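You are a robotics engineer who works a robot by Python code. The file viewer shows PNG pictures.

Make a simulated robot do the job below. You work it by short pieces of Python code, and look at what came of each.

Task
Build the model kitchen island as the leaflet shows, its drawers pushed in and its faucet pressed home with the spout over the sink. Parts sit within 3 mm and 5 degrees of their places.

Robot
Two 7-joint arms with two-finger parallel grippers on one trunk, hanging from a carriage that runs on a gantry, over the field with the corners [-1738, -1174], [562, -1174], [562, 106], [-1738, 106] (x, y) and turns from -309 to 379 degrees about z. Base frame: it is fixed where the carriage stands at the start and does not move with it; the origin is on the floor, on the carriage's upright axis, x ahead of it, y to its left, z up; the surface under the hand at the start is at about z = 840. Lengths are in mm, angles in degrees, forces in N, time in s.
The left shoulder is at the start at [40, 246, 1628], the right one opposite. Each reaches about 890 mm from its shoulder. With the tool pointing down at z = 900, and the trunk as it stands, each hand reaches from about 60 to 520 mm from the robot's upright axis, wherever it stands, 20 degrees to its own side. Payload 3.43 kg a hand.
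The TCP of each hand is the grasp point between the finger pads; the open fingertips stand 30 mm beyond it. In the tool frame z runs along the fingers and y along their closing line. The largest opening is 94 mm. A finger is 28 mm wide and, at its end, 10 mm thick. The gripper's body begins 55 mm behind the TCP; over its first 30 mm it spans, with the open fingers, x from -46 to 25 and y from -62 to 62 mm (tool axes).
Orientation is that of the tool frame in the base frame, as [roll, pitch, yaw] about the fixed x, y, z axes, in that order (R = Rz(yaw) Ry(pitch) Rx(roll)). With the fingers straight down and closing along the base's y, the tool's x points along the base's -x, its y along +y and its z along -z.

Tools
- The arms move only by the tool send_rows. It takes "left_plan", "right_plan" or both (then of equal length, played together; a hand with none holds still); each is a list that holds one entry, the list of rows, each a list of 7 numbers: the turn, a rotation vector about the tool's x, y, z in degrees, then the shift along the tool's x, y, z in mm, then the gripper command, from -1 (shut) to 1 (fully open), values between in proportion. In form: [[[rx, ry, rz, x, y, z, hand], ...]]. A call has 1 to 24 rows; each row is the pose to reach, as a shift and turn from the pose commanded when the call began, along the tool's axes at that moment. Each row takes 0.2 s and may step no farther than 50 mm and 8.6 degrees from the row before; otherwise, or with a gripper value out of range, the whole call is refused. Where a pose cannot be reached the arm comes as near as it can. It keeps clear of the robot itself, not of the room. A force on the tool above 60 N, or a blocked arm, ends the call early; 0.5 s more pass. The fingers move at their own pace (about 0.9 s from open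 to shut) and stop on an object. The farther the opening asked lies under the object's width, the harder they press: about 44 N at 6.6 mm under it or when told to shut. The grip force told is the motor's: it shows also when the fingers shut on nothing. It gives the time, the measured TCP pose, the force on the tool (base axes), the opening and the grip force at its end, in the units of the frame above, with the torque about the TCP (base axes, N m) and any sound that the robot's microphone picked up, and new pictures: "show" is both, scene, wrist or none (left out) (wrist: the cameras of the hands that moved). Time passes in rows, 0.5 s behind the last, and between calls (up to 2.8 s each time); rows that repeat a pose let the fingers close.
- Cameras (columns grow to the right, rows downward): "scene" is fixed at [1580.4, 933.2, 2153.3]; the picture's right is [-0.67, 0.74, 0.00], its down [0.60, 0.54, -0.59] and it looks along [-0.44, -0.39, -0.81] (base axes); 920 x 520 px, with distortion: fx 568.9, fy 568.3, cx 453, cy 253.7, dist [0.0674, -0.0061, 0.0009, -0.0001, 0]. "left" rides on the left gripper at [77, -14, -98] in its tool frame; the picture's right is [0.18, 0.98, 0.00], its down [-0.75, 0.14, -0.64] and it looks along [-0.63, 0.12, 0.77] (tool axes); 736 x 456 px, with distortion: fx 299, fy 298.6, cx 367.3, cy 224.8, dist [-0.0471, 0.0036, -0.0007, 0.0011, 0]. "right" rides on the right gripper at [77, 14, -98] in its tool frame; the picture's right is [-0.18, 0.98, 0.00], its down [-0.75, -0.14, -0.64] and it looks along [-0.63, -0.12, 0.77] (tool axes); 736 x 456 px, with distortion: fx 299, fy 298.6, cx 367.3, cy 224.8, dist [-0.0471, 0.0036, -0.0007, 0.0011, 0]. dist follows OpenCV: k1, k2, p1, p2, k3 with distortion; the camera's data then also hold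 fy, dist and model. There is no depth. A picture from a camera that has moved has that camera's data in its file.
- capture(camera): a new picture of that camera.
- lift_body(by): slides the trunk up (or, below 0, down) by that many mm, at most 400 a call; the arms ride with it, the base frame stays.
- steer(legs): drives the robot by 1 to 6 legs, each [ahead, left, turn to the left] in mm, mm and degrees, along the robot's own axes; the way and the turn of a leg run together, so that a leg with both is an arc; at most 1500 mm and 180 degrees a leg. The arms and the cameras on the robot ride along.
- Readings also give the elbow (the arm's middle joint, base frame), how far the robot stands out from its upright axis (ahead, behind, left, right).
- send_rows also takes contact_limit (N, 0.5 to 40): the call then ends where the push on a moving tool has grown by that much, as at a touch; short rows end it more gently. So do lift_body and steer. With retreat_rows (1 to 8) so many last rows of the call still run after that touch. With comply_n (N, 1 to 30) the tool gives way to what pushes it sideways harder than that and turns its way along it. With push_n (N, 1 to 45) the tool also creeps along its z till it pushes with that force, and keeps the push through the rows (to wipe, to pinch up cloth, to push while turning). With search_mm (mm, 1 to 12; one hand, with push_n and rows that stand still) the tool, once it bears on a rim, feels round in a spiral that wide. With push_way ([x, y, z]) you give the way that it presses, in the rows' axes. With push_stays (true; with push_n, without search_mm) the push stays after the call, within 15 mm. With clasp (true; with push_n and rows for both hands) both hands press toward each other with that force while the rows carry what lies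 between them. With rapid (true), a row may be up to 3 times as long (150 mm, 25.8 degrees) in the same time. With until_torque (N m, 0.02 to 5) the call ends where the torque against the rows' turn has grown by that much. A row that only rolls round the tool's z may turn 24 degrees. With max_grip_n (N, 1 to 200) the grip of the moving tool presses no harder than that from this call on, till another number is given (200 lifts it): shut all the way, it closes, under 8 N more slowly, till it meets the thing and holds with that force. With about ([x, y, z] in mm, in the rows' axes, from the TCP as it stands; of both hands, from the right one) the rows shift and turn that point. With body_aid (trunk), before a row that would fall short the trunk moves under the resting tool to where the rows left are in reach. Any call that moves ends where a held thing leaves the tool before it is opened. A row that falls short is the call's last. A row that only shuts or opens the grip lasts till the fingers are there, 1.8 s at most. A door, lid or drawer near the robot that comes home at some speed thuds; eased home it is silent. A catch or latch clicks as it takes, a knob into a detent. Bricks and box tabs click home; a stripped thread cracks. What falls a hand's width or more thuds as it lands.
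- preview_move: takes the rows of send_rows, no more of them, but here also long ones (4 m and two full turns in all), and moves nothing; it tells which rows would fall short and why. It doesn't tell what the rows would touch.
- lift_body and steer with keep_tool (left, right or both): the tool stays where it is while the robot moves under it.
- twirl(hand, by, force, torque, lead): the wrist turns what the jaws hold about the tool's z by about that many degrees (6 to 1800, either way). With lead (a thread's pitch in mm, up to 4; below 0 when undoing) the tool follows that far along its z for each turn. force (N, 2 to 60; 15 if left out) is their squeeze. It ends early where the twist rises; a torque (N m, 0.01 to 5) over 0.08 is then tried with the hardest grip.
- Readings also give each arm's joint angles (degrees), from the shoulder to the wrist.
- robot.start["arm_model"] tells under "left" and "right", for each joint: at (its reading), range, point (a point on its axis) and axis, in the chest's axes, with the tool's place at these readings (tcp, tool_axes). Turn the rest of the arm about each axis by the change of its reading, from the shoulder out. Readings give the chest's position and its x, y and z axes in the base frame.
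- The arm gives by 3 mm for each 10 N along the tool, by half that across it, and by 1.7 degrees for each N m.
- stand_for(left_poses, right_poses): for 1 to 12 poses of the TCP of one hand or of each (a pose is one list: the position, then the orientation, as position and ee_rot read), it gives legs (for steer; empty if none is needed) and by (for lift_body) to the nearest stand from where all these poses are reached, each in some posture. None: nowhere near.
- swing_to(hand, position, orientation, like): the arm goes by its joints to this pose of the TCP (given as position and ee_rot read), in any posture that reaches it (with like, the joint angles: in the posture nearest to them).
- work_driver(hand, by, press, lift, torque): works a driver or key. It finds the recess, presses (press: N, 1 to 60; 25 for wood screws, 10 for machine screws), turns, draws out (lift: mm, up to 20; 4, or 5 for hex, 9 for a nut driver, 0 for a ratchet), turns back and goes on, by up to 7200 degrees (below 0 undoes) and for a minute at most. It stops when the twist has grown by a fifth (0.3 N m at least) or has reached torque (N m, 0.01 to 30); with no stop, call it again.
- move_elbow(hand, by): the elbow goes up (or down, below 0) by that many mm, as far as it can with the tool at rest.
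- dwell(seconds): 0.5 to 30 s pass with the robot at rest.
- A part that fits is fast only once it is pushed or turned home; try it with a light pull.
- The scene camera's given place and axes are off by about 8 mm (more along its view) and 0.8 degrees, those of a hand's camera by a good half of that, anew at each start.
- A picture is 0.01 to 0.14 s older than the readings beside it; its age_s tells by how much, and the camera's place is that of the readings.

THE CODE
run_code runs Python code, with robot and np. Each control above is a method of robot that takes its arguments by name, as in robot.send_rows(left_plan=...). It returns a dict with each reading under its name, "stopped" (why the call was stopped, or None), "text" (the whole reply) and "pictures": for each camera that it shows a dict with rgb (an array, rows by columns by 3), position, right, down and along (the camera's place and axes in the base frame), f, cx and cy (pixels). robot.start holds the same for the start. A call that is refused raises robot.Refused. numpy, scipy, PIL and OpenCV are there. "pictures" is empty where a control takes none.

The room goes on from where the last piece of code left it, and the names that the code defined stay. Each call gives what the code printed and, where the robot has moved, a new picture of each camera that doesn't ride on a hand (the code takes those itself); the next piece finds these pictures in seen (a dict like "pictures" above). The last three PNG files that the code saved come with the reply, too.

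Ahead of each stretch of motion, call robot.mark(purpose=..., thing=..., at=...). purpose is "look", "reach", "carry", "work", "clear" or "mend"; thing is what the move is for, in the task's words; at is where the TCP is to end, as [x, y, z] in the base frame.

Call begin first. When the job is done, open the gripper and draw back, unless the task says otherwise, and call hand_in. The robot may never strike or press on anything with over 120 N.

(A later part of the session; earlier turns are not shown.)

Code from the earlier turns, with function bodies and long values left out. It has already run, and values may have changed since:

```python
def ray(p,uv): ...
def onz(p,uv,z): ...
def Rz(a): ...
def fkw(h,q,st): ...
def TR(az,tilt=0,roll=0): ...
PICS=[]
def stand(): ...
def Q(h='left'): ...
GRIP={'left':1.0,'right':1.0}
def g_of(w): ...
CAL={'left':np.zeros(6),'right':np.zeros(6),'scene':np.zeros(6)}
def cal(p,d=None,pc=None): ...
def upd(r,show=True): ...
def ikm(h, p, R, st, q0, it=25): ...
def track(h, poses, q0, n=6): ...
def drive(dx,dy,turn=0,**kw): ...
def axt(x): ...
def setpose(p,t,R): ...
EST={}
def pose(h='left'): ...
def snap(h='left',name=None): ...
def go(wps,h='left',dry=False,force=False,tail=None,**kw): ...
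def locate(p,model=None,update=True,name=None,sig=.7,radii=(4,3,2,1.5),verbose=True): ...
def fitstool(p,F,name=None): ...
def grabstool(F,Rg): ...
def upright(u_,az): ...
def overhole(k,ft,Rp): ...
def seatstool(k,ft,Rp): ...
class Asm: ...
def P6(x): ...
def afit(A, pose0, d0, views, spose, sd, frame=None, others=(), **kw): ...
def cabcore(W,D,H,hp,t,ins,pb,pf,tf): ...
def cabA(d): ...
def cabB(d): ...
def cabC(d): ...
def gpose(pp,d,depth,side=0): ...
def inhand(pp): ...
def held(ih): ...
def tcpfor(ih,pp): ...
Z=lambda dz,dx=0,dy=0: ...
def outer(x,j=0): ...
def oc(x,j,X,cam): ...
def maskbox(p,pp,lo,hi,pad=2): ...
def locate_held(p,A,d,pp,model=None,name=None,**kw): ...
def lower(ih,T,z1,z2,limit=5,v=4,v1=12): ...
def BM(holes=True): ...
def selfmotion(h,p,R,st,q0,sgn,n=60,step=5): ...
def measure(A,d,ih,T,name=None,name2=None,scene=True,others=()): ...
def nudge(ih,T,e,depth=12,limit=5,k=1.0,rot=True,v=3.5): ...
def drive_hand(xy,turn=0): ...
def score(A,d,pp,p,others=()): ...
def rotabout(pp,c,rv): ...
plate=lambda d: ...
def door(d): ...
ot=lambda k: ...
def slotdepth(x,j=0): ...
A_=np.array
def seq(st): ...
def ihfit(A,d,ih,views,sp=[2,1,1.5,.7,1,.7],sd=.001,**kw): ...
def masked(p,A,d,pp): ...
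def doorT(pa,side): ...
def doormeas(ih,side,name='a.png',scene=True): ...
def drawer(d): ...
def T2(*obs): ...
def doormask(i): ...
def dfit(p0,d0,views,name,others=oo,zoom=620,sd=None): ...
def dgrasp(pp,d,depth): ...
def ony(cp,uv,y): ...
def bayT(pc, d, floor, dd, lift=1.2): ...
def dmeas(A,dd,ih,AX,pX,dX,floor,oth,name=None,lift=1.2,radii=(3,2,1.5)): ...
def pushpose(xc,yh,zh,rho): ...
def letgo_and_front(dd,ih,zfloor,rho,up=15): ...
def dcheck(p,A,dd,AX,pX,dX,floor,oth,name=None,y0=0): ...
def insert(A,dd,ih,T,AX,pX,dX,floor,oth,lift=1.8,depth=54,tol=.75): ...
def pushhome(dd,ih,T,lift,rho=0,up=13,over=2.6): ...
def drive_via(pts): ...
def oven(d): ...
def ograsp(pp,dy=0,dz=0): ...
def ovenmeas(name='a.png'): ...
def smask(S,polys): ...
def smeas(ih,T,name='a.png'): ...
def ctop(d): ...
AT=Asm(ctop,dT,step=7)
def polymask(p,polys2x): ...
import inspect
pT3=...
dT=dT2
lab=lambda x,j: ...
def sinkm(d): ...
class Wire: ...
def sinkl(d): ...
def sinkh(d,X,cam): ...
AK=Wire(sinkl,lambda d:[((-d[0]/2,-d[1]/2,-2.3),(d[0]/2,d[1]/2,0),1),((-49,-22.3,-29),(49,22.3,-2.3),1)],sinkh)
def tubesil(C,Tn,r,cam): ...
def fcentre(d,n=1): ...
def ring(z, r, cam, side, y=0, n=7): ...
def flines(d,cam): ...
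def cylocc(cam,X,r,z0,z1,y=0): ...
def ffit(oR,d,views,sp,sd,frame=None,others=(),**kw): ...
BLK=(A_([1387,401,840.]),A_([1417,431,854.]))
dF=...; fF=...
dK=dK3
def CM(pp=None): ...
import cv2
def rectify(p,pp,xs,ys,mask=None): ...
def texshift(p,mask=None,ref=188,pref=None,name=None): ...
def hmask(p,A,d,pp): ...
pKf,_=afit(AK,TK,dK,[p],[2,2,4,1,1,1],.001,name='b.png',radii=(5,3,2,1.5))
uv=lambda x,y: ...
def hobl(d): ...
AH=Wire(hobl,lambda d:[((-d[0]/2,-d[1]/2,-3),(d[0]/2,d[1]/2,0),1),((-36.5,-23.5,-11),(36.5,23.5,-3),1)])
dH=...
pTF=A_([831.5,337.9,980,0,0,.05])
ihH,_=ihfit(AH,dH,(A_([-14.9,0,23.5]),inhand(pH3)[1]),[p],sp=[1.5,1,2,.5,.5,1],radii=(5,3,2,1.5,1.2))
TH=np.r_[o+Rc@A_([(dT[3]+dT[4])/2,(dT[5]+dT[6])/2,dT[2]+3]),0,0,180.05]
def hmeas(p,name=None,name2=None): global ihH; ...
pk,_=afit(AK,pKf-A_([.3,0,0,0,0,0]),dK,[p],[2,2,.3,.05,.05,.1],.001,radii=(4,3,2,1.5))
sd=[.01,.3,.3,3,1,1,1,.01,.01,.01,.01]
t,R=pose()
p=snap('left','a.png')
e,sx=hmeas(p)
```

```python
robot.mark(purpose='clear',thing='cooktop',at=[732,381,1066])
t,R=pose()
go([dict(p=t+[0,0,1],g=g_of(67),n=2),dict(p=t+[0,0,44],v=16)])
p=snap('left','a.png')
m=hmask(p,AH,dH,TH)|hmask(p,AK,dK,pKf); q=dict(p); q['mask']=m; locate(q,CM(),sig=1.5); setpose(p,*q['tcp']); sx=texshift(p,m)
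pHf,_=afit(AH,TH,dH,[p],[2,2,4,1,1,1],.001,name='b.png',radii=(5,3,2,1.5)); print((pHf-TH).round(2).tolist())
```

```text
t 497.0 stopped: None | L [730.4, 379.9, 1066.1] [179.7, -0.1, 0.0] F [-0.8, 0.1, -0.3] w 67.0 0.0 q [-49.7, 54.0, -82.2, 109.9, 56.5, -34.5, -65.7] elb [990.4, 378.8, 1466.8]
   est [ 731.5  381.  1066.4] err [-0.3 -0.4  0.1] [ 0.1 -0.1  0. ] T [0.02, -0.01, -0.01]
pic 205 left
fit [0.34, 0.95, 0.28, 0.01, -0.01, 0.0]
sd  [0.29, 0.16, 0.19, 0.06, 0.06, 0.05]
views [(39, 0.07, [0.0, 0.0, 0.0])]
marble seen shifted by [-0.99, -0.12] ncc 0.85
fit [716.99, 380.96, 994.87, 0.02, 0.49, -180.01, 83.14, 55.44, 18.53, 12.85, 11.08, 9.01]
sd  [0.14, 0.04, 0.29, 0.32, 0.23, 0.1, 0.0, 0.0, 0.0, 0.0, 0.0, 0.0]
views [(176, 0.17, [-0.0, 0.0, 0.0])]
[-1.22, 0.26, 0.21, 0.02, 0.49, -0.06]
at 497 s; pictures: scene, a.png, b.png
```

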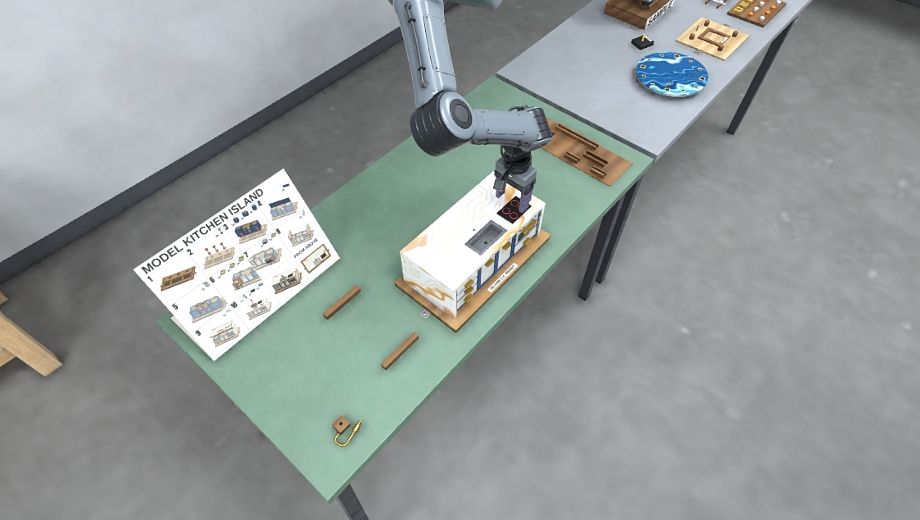

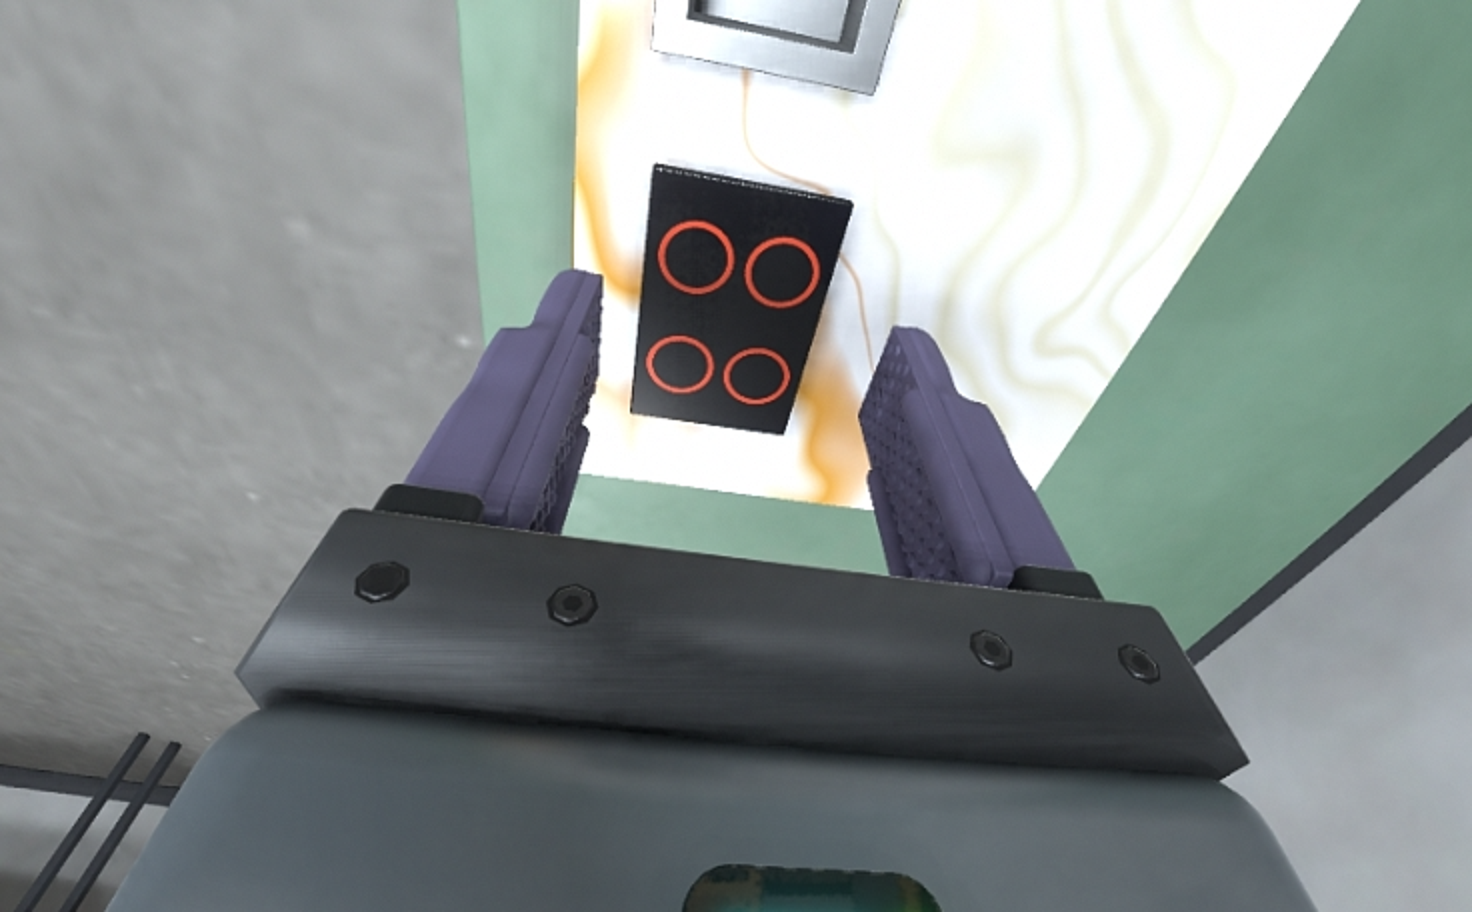

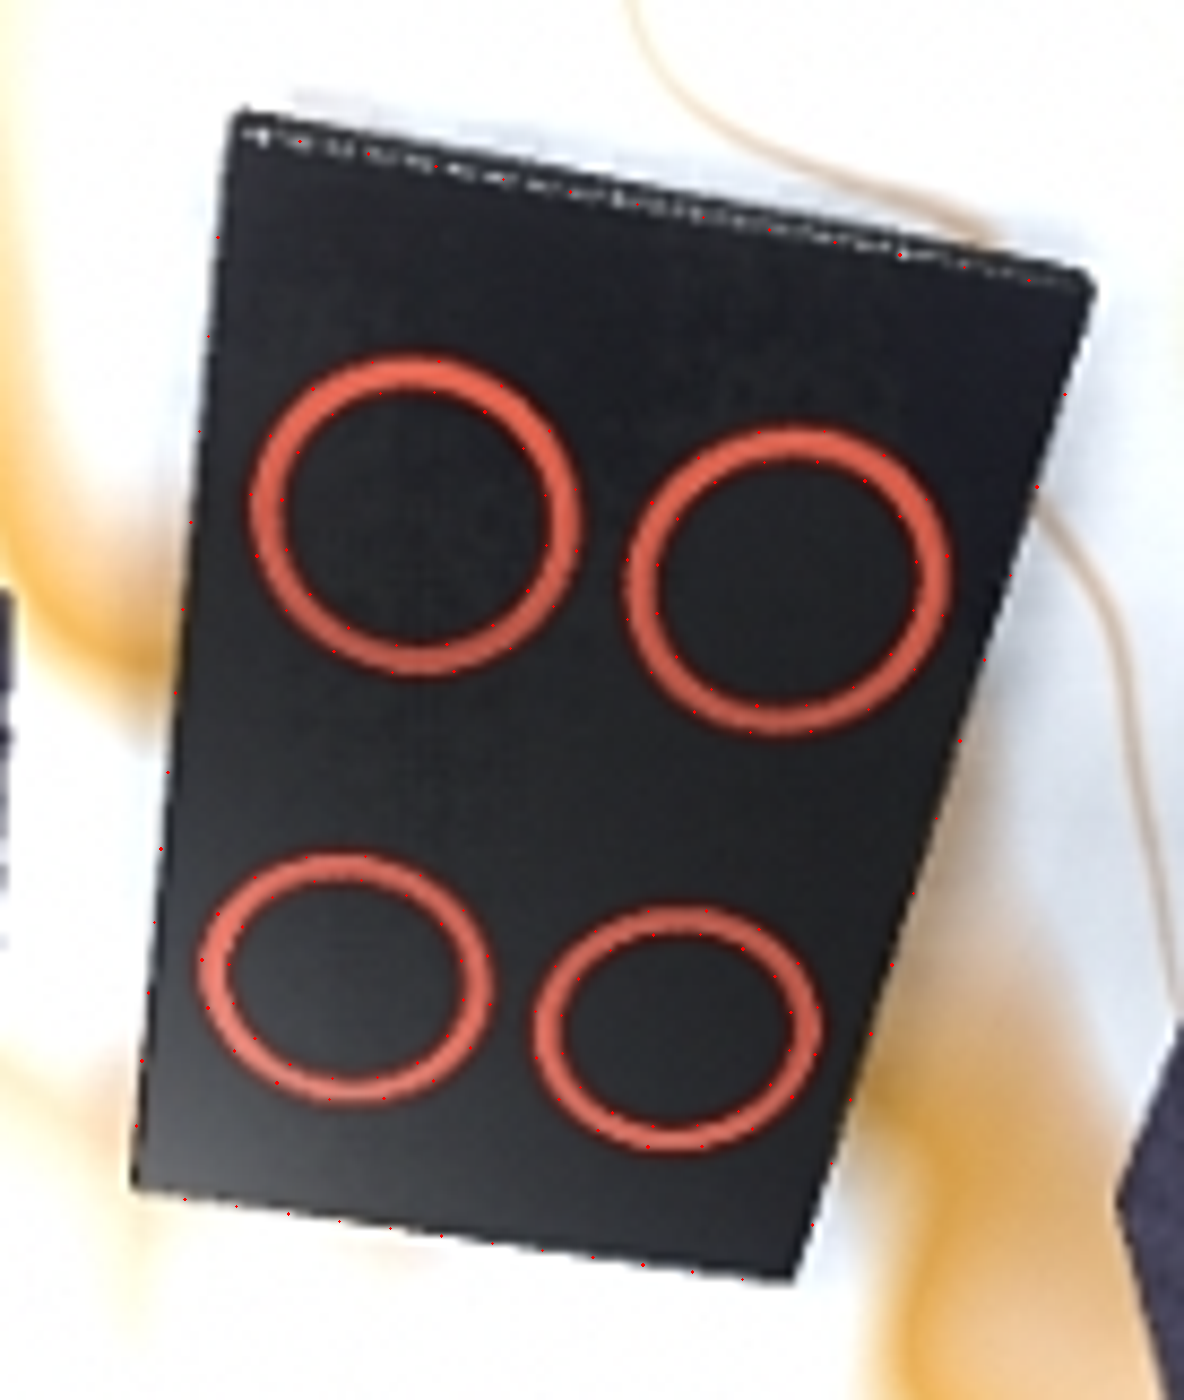

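```python
print(CAL,GRIP,Q('right'),robot.start['arm_model']['right']['range'])
c=cal(seen['scene']|{'cam':'scene'})
```

```text
{'left': array([-1.4,  1.5,  2. , -0.1, -0.2, -0. ]), 'right': array([ 0.7,  0.7, -6.3, -0.1, -0.5,  0.1]), 'scene': array([ 3.8, -2.2, -7. ,  0.4, -0.2,  0.6])} {'left': 0.42553191489361697, 'right': 1.0} [  4.5  67.5 -14.  111.7  -0.6 -19.7  -0.5] [[-66.0, 170.0], [-23.0, 147.0], [-147.0, 147.0], [2.0, 144.0], [-84.0, 84.0], [-115.0, 115.0], [-172.0, 172.0]]
at 497 s; pictures: none, as the robot has not moved
```

```python
oF,RF=fF; azF=np.degrees(np.arctan2(RF[1,2],RF[0,2])); print(azF,np.degrees(np.arcsin(RF[2,2])),oF)
gF=oF+Rz(azF)@A_([-15.5,0,0]); gF[2]=871.5; print(gF)
t,R=pose(); s0=stand()
for hd in (-71.4,-64,-57):
  for lo in (1330,1290,1250,1200):
    out=[]
    for tl in (0,5):
        s2=(s0[0],s0[1],hd,lo); q,e=ikm('left',gF,TR(azF,tl),s2,[10,80,-50,40,-45,20,-50]); out.append((round(e,1),q.round().tolist(),fkw('left',q,s2)[2][3].round().tolist()))
    print(hd,lo,out)
s2=(s0[0],s0[1],-64,1250); pr,Rr,pts,_=fkw('right',Q('right'),s2); print(pr,pts)
# lower rim of the trunk, from the picture with the chest at 1440
c=cal(PICS[191]); 
for z in (1250,1280,1310,1340): print(z,(Rz(71.44)@(onz(c,[[490,75]],z)[0]-[555.4,98.9,1440])).round(),(Rz(71.44)@(onz(c,[[441,66]],z)[0]-[555.4,98.9,1440])).round())
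```

```text
13.396781119954582 -5.492810118258295 [1377.9  446.7  848.4]
[1362.8  443.1  871.5]
-71.4 1330 [(np.float64(0.0), [-42.0, 76.0, -61.0, 24.0, 22.0, 53.0, 6.0], [1087.0, 299.0, 1239.0]), (np.float64(0.0), [-36.0, 79.0, -83.0, 29.0, 39.0, 38.0, 23.0], [1094.0, 293.0, 1251.0])]
-71.4 1290 [(np.float64(0.0), [-49.0, 79.0, -68.0, 23.0, 45.0, 49.0, 28.0], [1090.0, 304.0, 1218.0]), (np.float64(0.0), [-35.0, 85.0, -96.0, 34.0, 50.0, 32.0, 32.0], [1106.0, 281.0, 1242.0])]
-71.4 1250 [(np.float64(0.0), [59.0, 104.0, -139.0, 46.0, -17.0, 50.0, -29.0], [1096.0, 309.0, 1262.0]), (np.float64(0.0), [-30.0, 90.0, -107.0, 39.0, 57.0, 28.0, 36.0], [1115.0, 268.0, 1230.0])]
-71.4 1200 [(np.float64(0.0), [46.0, 109.0, -121.0, 50.0, -27.0, 50.0, -37.0], [1089.0, 314.0, 1249.0]), (np.float64(0.0), [51.0, 114.0, -118.0, 56.0, -32.0, 40.0, -41.0], [1074.0, 333.0, 1259.0])]
-64 1330 [(np.float64(0.0), [-8.0, 85.0, -74.0, 35.0, -12.0, 50.0, -23.0], [1095.0, 317.0, 1268.0]), (np.float64(0.0), [-11.0, 89.0, -80.0, 45.0, 1.0, 40.0, -12.0], [1098.0, 319.0, 1296.0])]
-64 1290 [(np.float64(0.0), [-9.0, 93.0, -82.0, 45.0, 1.0, 48.0, -12.0], [1101.0, 317.0, 1278.0]), (np.float64(0.0), [-10.0, 97.0, -84.0, 52.0, 6.0, 39.0, -8.0], [1101.0, 316.0, 1297.0])]
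-64 1250 [(np.float64(0.0), [-3.0, 100.0, -87.0, 51.0, 0.0, 49.0, -12.0], [1100.0, 317.0, 1277.0]), (np.float64(0.0), [-6.0, 103.0, -88.0, 58.0, 6.0, 40.0, -8.0], [1100.0, 313.0, 1294.0])]
-64 1200 [(np.float64(0.0), [13.0, 106.0, -90.0, 55.0, -20.0, 49.0, -28.0], [1088.0, 330.0, 1262.0]), (np.float64(0.0), [5.0, 110.0, -91.0, 63.0, -3.0, 42.0, -15.0], [1087.0, 321.0, 1284.0])]
-57 1330 [(np.float64(0.0), [41.0, 77.0, -109.0, 26.0, -35.0, 48.0, -43.0], [1088.0, 325.0, 1246.0]), (np.float64(0.0), [21.0, 83.0, -76.0, 36.0, -41.0, 33.0, -50.0], [1080.0, 353.0, 1267.0])]
-57 1290 [(np.float64(0.0), [49.0, 82.0, -104.0, 29.0, -50.0, 42.0, -56.0], [1090.0, 335.0, 1233.0]), (np.float64(0.0), [3.0, 91.0, -58.0, 46.0, -41.0, 32.0, -47.0], [1077.0, 369.0, 1269.0])]
-57 1250 [(np.float64(0.0), [57.0, 85.0, -101.0, 29.0, -63.0, 36.0, -67.0], [1090.0, 342.0, 1213.0]), (np.float64(0.0), [3.0, 98.0, -62.0, 54.0, -36.0, 35.0, -40.0], [1075.0, 373.0, 1273.0])]
-57 1200 [(np.float64(0.0), [-11.0, 103.0, -51.0, 51.0, -40.0, 45.0, -41.0], [1081.0, 358.0, 1247.0]), (np.float64(0.0), [4.0, 105.0, -64.0, 59.0, -36.0, 37.0, -38.0], [1068.0, 374.0, 1264.0])]
[ 458.4 -622.8 1077.3] [[ 416.8  -13.3 1250. ]
 [ 351.2  -45.3 1250. ]
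 [ 268.1  -89.1 1211.2]
 [  90.4 -218.1 1116.2]
 [ 293.5 -417.2 1104.7]
 [ 354.7 -465.9 1104.4]
 [ 384.7 -511.3 1096.5]]
1250 [ -63.   55. -190.] [  69.   68. -190.]
1280 [ -77.   94. -160.] [  51.  107. -160.]
1310 [ -90.  133. -130.] [  33.  145. -130.]
1340 [-103.  172. -100.] [  16.  184. -100.]
at 497 s; pictures: none, as the robot has not moved
```

```python
robot.mark(purpose='reach',thing='faucet',at=gF.tolist())
turn=-62.5-s0[2]; dz=s0[3]-1305; c0=A_([s0[0],s0[1],0])
tg=Rz(-turn)@(gF+[0,0,50+dz]-c0)+c0; print(tg)
s1=(s0[0],s0[1],s0[2],s0[3]); s2=(s0[0],s0[1],-62.5,1305)
w,o=track('left',[(t,R,s1),(tg,TR(azF-turn,1),s1),(gF+[0,0,50],TR(azF,1),s2),(gF,TR(azF,1),s2)],Q('left'),6); print(w,[x[0].round() for x in o])
go([dict(p=tg,R=TR(azF-turn,1),g=g_of(24),v=42)])
drive(0,0,turn)
print(pose()[0])
```

```text
[1406.5  313.3 1231.9]
25.376145622047034 [array([ -2., 100., -81.,  52., -10.,  46., -20.]), array([ -2., 100., -81.,  52., -10.,  46., -20.]), array([ -3.,  91., -76.,  43., -15.,  46., -25.])]
t 501.6 stopped: None | L [1406.6, 312.0, 1228.0] [-179.8, -0.8, 4.4] F [-0.8, 0.5, 0.6] w 28.0 0.1 q [-39.3, 100.6, -64.2, 50.6, 19.6, 45.3, 4.8] elb [1134.3, 217.7, 1635.2]
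   est [1406.6  311.8 1228.3] err [ 0.1 -1.6 -3.6] [ 0.2  0.2 -0.1] T [-0.01, 0.01, -0.01]
t 502.7 stopped: None | L [1361.0, 441.3, 1227.1] [-179.7, -0.8, 13.3] F [-0.5, -0.6, -0.3] w 23.6 0.1 q [-39.2, 100.7, -64.3, 50.8, 19.7, 45.1, 4.9] elb [1106.6, 306.4, 1636.2]
   stand [ 554.8   98.5  -62.4 1615.4]
[1361.4  442.1 1227.3]
at 503 s; pictures: scene
```

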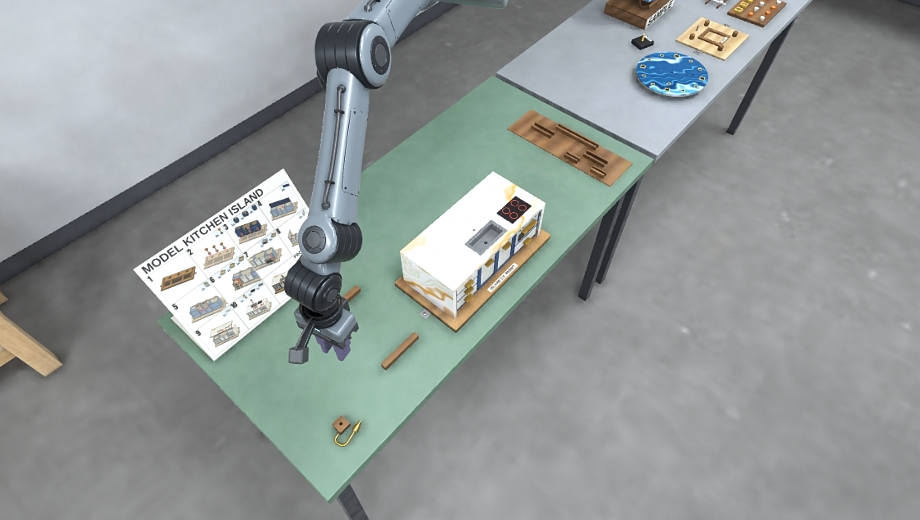

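```python
t,R=pose()
upd(robot.lift_body(by=float(912-t[2]))); print(pose()[0],stand())
p=snap('left','a.png')
fF2,_=ffit(fF,dF,[p],[2,2,.7,1,.5,1],.02,others=[BLK],name='b.png',radii=(5,3,2,1.5)); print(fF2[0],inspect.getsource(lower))
```

```text
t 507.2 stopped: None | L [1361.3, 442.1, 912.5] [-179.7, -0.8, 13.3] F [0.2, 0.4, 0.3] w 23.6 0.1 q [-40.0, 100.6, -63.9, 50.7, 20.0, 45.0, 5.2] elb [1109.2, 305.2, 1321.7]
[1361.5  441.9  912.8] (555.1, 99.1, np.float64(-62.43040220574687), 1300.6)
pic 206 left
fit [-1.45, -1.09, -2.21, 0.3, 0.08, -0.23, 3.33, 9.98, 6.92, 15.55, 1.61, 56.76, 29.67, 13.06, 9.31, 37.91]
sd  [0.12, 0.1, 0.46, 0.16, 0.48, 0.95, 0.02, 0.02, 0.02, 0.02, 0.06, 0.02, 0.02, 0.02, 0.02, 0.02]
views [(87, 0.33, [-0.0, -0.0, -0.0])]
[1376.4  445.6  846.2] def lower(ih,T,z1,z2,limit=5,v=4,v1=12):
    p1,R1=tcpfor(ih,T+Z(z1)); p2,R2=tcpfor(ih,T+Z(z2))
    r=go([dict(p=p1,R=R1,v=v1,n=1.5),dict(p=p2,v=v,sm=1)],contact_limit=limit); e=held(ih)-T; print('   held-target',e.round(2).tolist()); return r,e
at 507 s; pictures: scene, a.png, b.png
```

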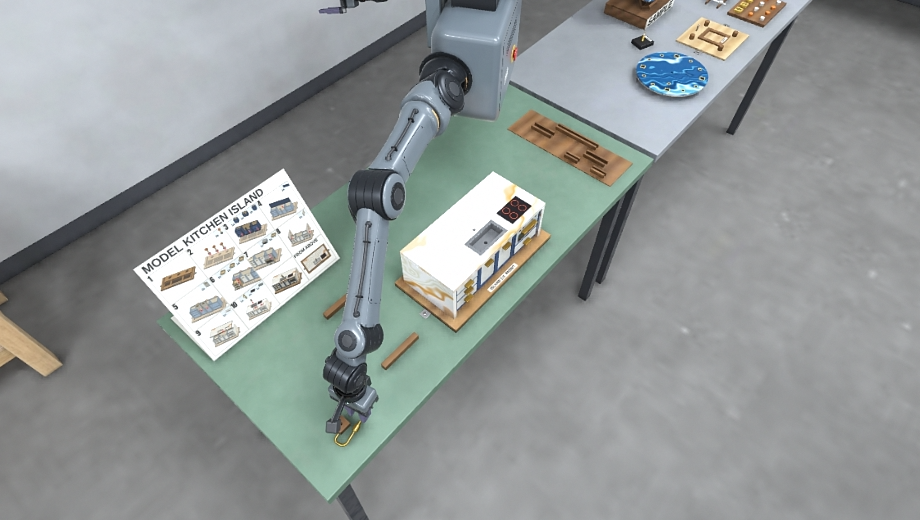

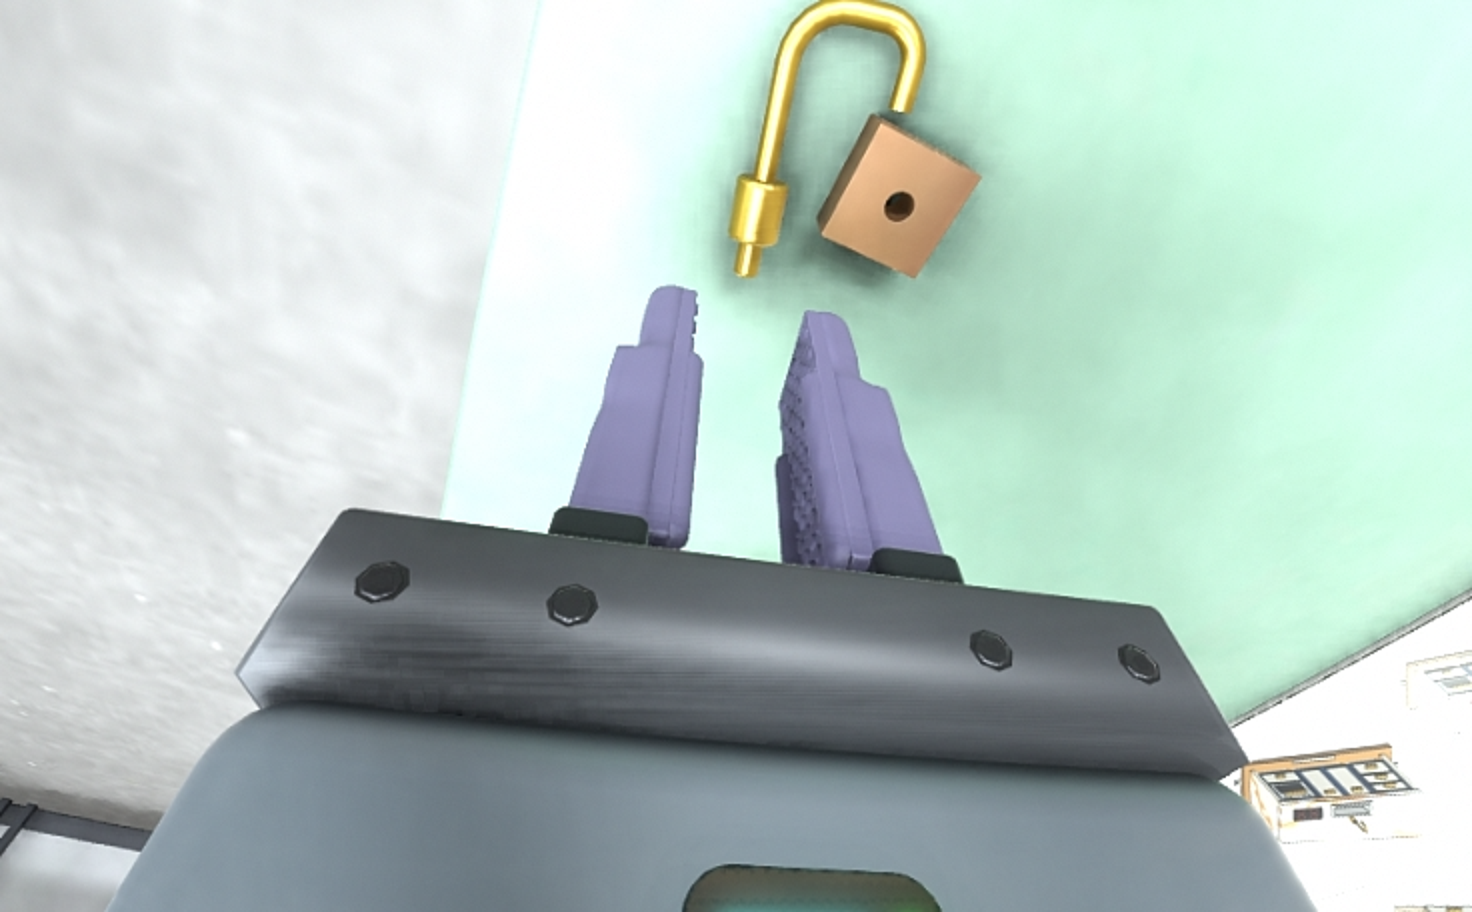

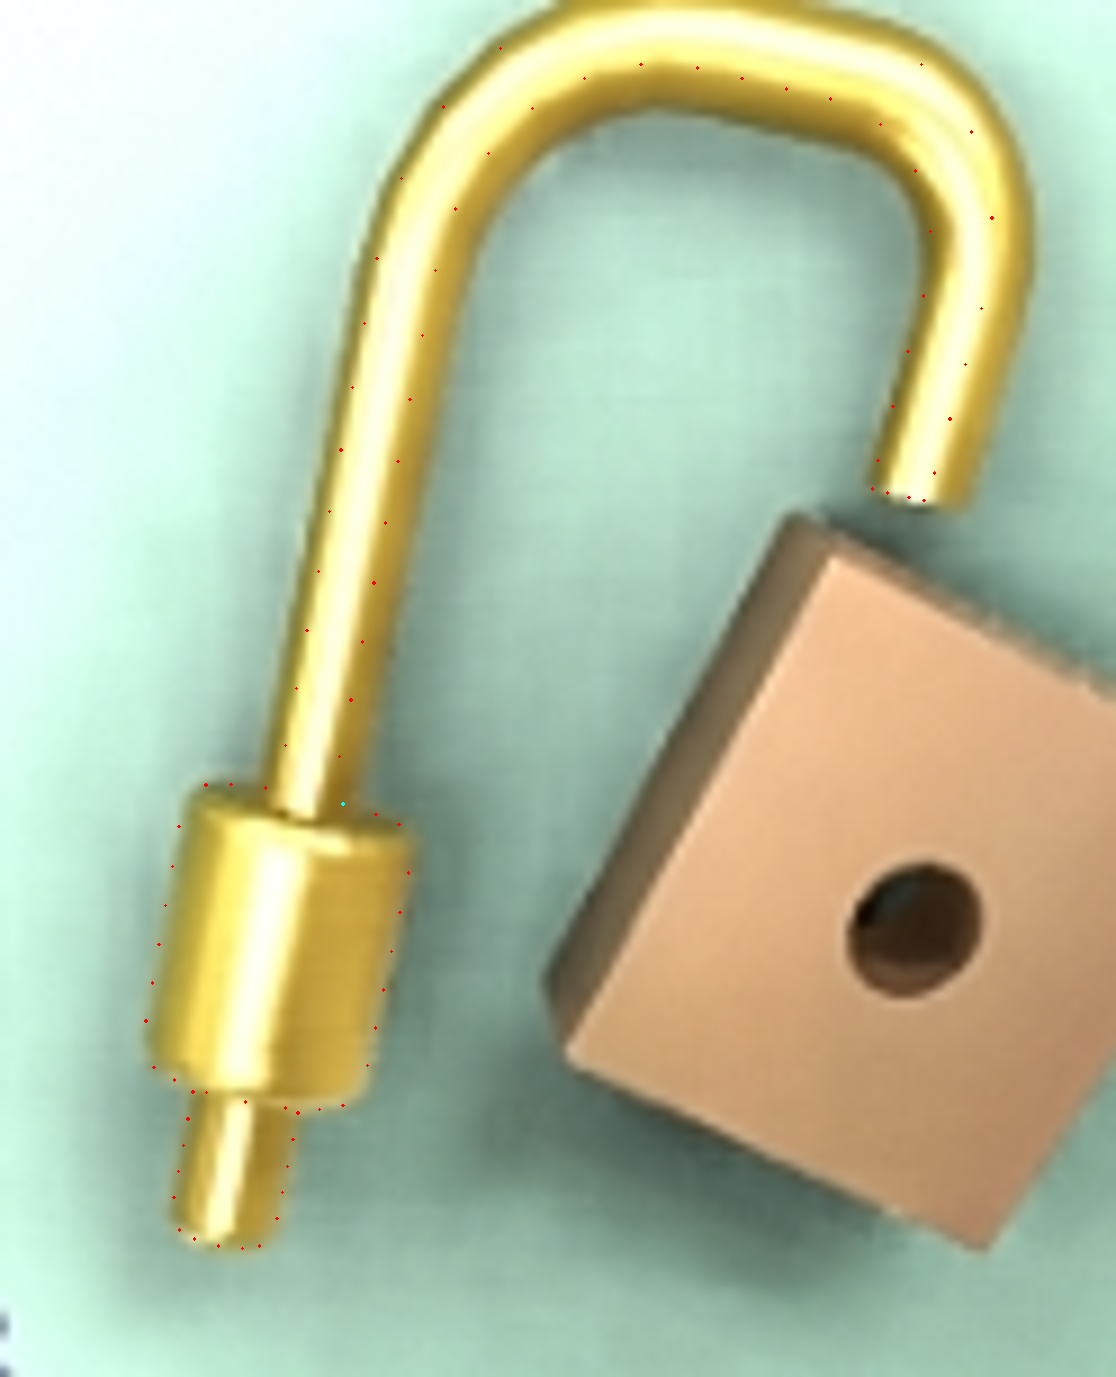

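```python
def gold(p,k=7,full=.4):
    rgb=p['rgb'].astype(np.float32); y=(rgb[...,0]+rgb[...,1])/2
    s=np.clip((y-rgb[...,2])/(y+10)/full,0,1)
    s=cv2.morphologyEx(s,cv2.MORPH_CLOSE,cv2.getStructuringElement(cv2.MORPH_ELLIPSE,(k,k)))
    q=dict(p); q['rgb']=np.repeat((s*255).astype(np.uint8)[...,None],3,2); return q
fF2,dF2=ffit(fF,dF,[gold(p)],[2,2,.5,1,.5,1],[.2,.3,.2,.3,.2,.02,.02,.3,.3,.3],others=[BLK],name='b.png',radii=(6,4,2,1.5)); print(fF2[0])
c=cal(p); print(onz(c,A_([[882,119],[981,178],[917,279],[821,234]])/2-.25,854))
```

```text
fit [-1.82, -1.27, -3.48, 0.38, 0.04, -9.81, 3.41, 10.08, 6.95, 15.76, 1.37, 56.75, 29.67, 13.38, 8.49, 38.07]
sd  [0.16, 0.13, 0.72, 0.15, 0.49, 3.93, 0.09, 0.21, 0.1, 0.16, 0.04, 0.02, 0.02, 0.3, 0.52, 0.15]
views [(88, 0.19, [-0.0, -0.0, -0.0])]
[1376.   445.4  844.9]
[[1417.6  430.7  854. ]
 [1416.6  400.9  854. ]
 [1387.4  400.2  854. ]
 [1387.5  430.6  854. ]]
at 507 s; pictures: b.png
```

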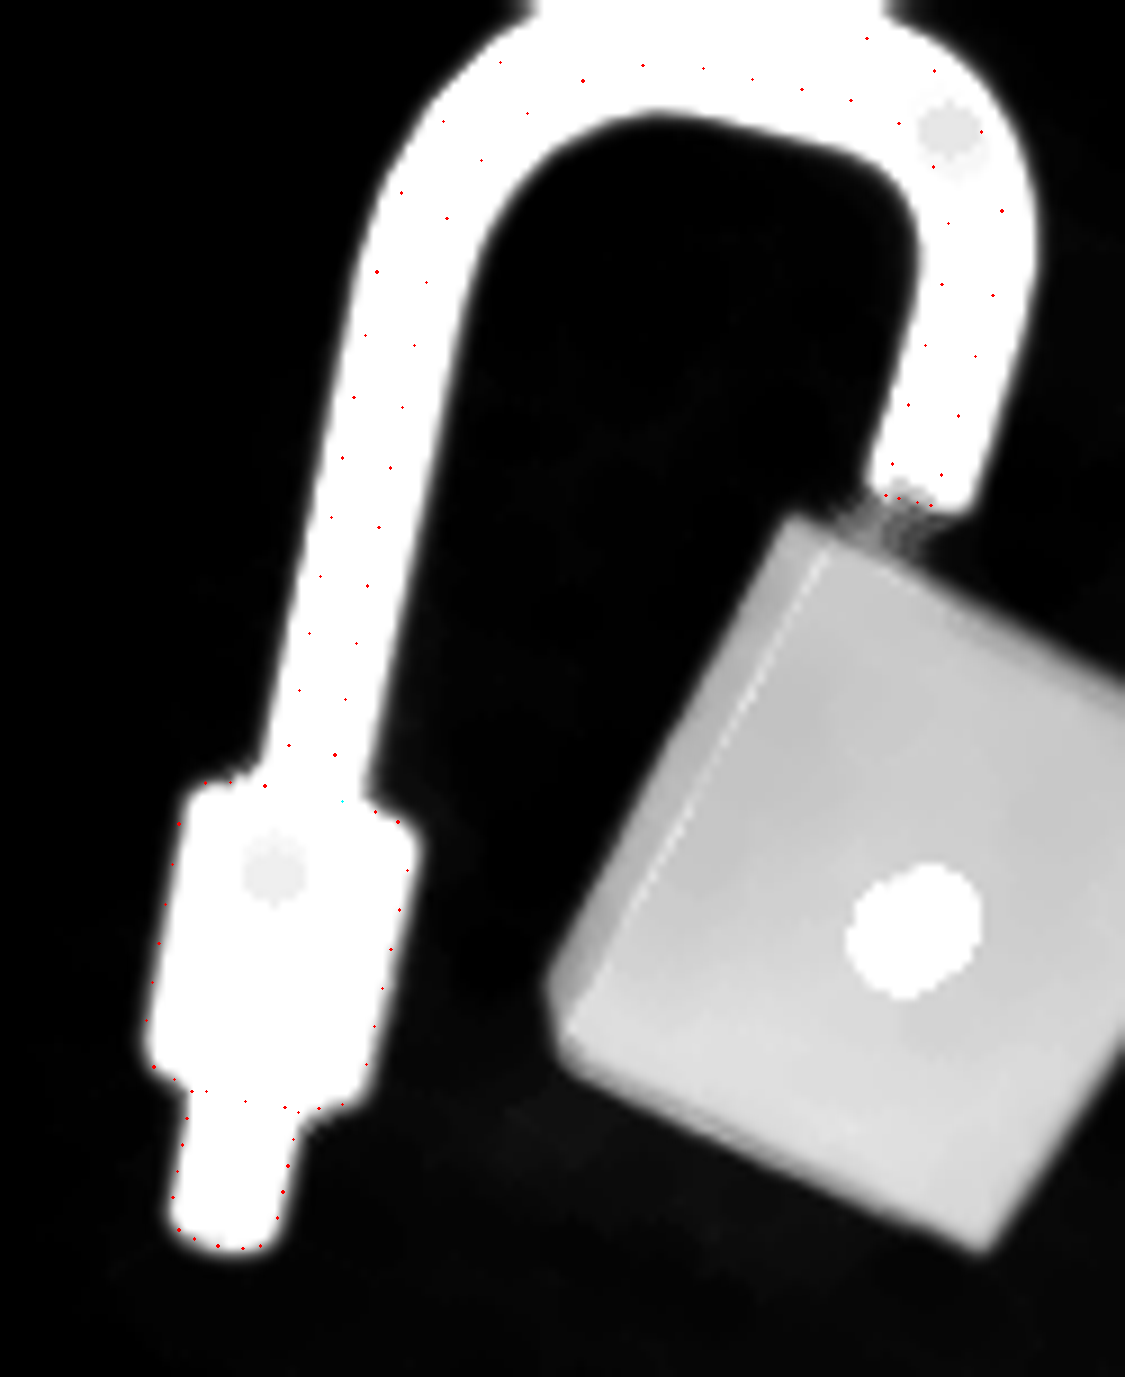

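```python
_gold=gold
def gold(p,k=7,full=.4):
    q=_gold(p,k,full); q.pop('lin',None); return q
fF2,dF2=ffit(fF,dF,[gold(p,full=.55)],[2,2,.3,1,.5,1],[.2,.3,.2,.3,.2,.001,.001,.3,.3,.3],others=[BLK],name='b.png',radii=(6,4,2,1.5)); print(fF2[0])
```

```text
fit [-1.89, -1.44, -3.47, -0.28, 0.1, -6.35, 3.43, 9.96, 6.87, 15.82, 2.92, 56.76, 29.67, 13.2, 9.35, 38.59]
sd  [0.19, 0.13, 0.8, 0.15, 0.5, 2.37, 0.09, 0.21, 0.08, 0.17, 0.04, 0.0, 0.0, 0.28, 0.26, 0.23]
views [(81, 0.13, [-0.0, -0.0, -0.0])]
[1376.   445.2  844.9]
at 507 s; pictures: b.png
```

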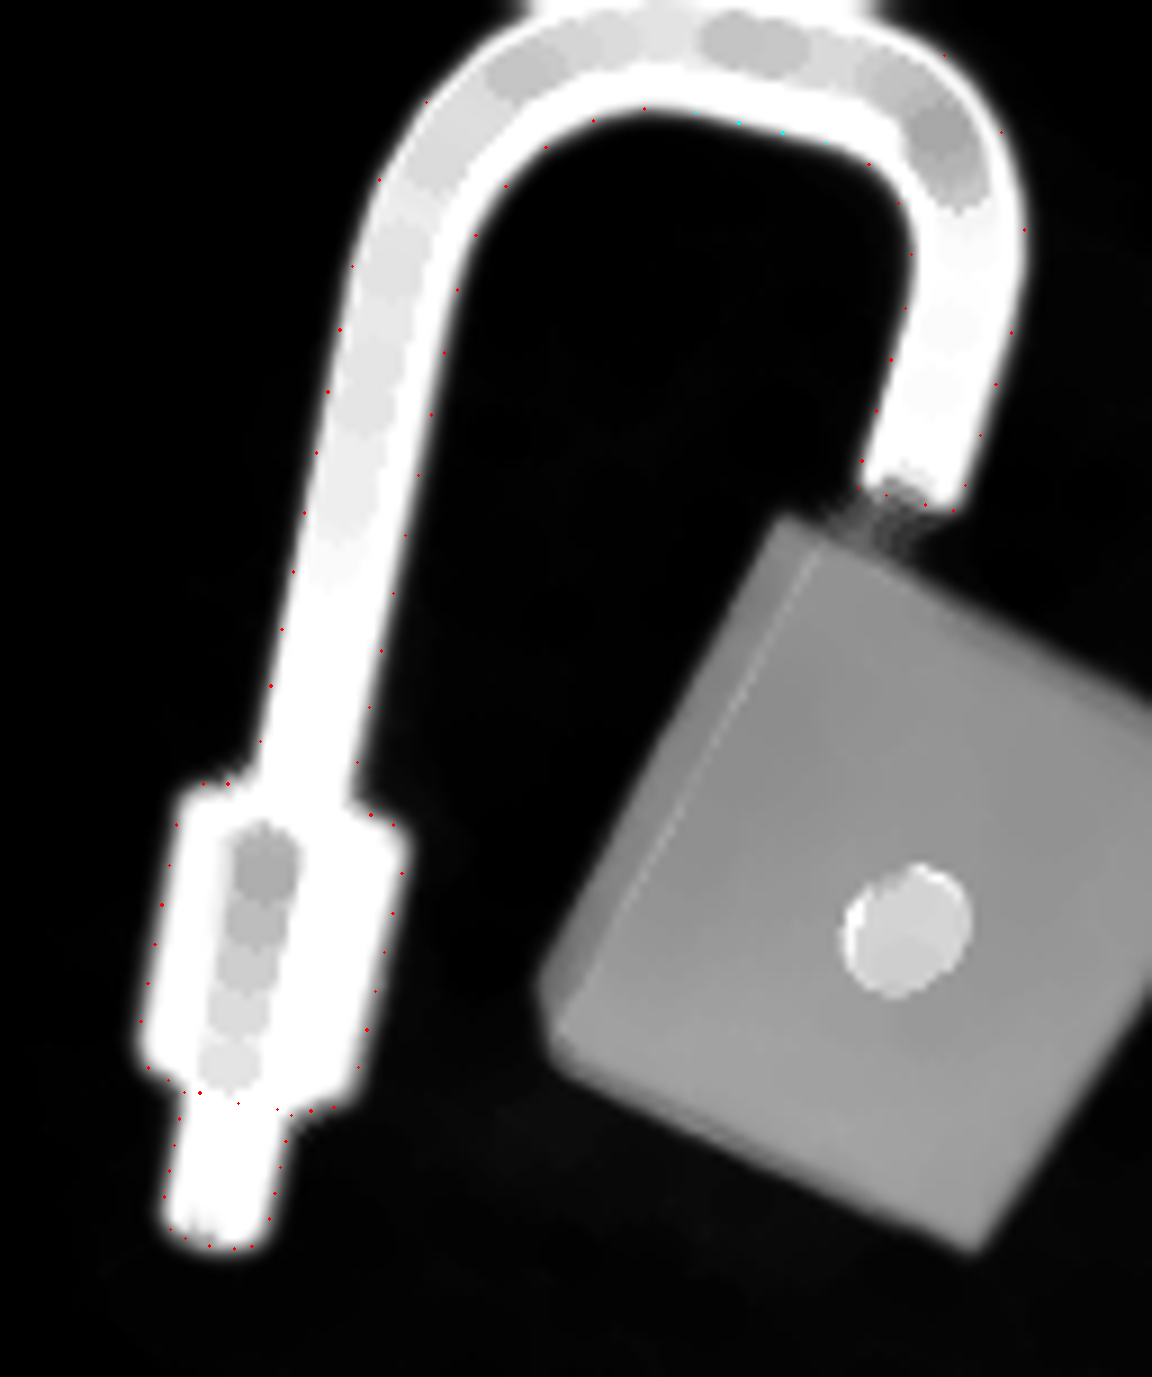

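```python
gv=[gold(PICS[i],full=.55) for i in (206,27,28,194,13,9)]
fF3,dF3=ffit(fF,dF,gv,[2,2,1,1,1,1],[.3,.5,.3,.5,.3,1.5,1.5,1,1,1],others=[BLK],name='b.png',radii=(5,3,2,1.5),shift=1,zoom=560); print(fF3[0],np.degrees(np.arcsin(fF3[1][2])))
fF2,_=ffit(fF3,dF3,gv[:1],[2,2,.003,.003,.003,1],.001,others=[BLK],name='a.png',radii=(4,2,1.5),zoom=700); print(fF2[0])
```

```text
fit [-0.24, -0.71, 0.53, -0.29, -0.06, -1.08, 3.46, 9.92, 6.76, 15.65, 2.94, 55.5, 29.77, 13.28, 9.39, 37.86]
sd  [0.21, 0.25, 0.41, 0.12, 0.12, 0.27, 0.04, 0.11, 0.04, 0.12, 0.02, 0.14, 0.12, 0.24, 0.27, 0.16]
views [(86, 0.2, [-0.4, -0.0, -0.2]), (91, 0.17, [0.6, 0.4, 0.2]), (87, 0.13, [-0.0, 0.1, 0.3]), (92, 0.19, [0.1, -0.5, -0.3]), (70, 0.28, [0.1, 0.2, 0.4]), (76, 0.2, [-0.2, -0.3, -1.0])]
[1377.6  445.9  848.9] [84.4 -0.2 -5.6]
fit [-0.35, -0.02, -0.0, 0.0, -0.0, 0.41, 3.46, 9.92, 6.76, 15.65, 2.94, 55.5, 29.77, 13.28, 9.39, 37.86]
sd  [0.06, 0.04, 0.0, 0.0, 0.0, 0.58, 0.0, 0.0, 0.0, 0.0, 0.0, 0.0, 0.0, 0.0, 0.0, 0.0]
views [(86, 0.2, [-0.0, -0.0, -0.0])]
[1377.3  445.9  848.9]
at 507 s; pictures: b.png, a.png
```

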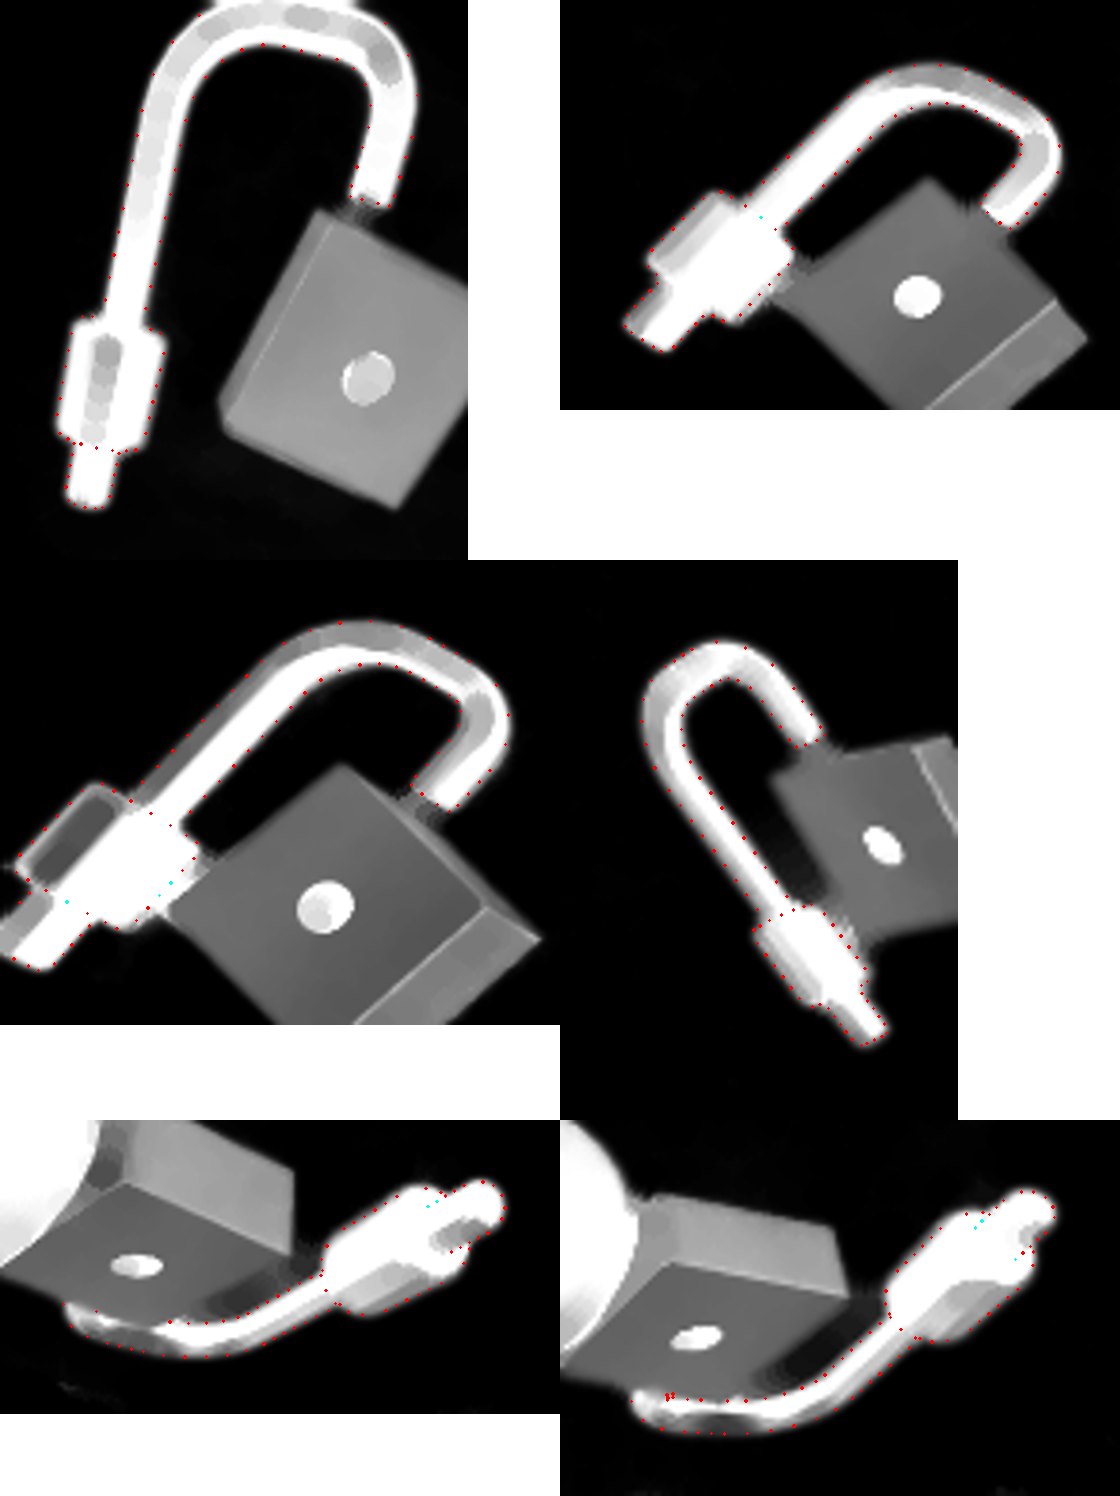

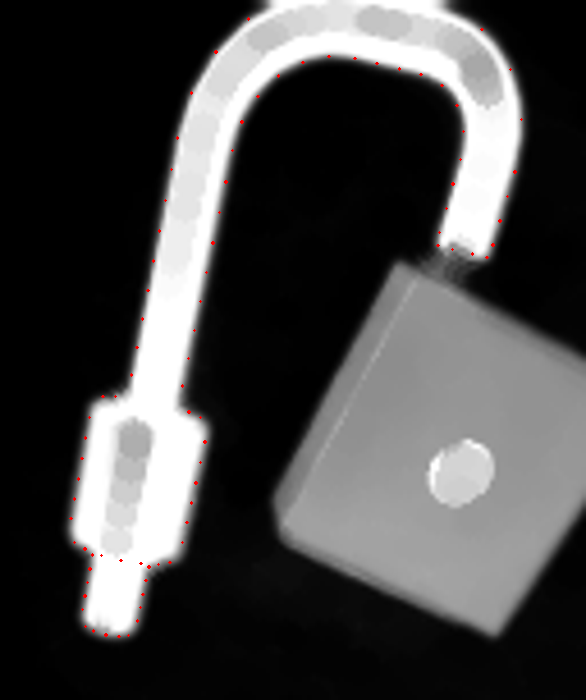

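```python
dF=dF3; fF=fF2; oF,RF=fF; azF=np.degrees(np.arctan2(RF[1,2],RF[0,2]))
t,R=p['tcp']; c=cal(p)
for u in ([697,290],[808,311],[780,408]):
    d=R.T@ray(c,[A_(u)/2-.25])[0]; o=R.T@(c['position']-t); print([(o+d*(z-o[2])/d[2]).round(1).tolist() for z in (28.7,30)])
gF=oF+Rz(azF)@A_([-15.6,0,0]); gF[2]=873; print(gF,azF)
go([dict(p=gF+[0,0,12],R=TR(azF,0),g=g_of(20),v=12),dict(p=gF,v=4,sm=1)],contact_limit=4)
p=snap('left','a.png')
fF2,_=ffit(fF,dF,[gold(p,k=9,full=.55)],[2,2,1,.003,.003,1],.001,others=[BLK],name='b.png',radii=(6,4,2,1.5),zoom=700); t,R=pose(); print(fF2[0],R.T@(fF2[0]-t))
```

```text
[[14.5, -13.0, 28.7], [13.9, -13.0, 30.0]]
[[14.0, 13.0, 28.7], [13.4, 13.3, 30.0]]
[[-14.2, 13.0, 28.7], [-15.1, 13.3, 30.0]]
[1362.1  442.4  873. ] 13.108728680746314
t 509.6 stopped: None | L [1361.9, 442.2, 873.9] [179.8, 0.1, 13.3] F [0.2, -0.6, 0.1] w 19.9 0.0 q [-51.5, 92.6, -36.0, 43.5, -3.4, 48.3, -14.7] elb [1099.1, 322.5, 1278.5]
   est [1362.6  442.8  873.4] err [0.5 0.4 0.4] [-0.2  0.   0.2] T [0.02, -0.01, 0.0]
pic 207 left
fit [-0.1, 0.39, 0.11, 0.0, 0.0, -0.58, 3.46, 9.92, 6.76, 15.65, 2.94, 55.5, 29.77, 13.28, 9.39, 37.86]
sd  [0.05, 0.05, 0.23, 0.0, 0.0, 0.51, 0.0, 0.0, 0.0, 0.0, 0.0, 0.0, 0.0, 0.0, 0.0, 0.0]
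views [(88, 0.23, [-0.0, 0.0, 0.0])]
[1377.2  446.3  849. ] [15.  -0.2 24.3]
at 510 s; pictures: scene, a.png, b.png
```

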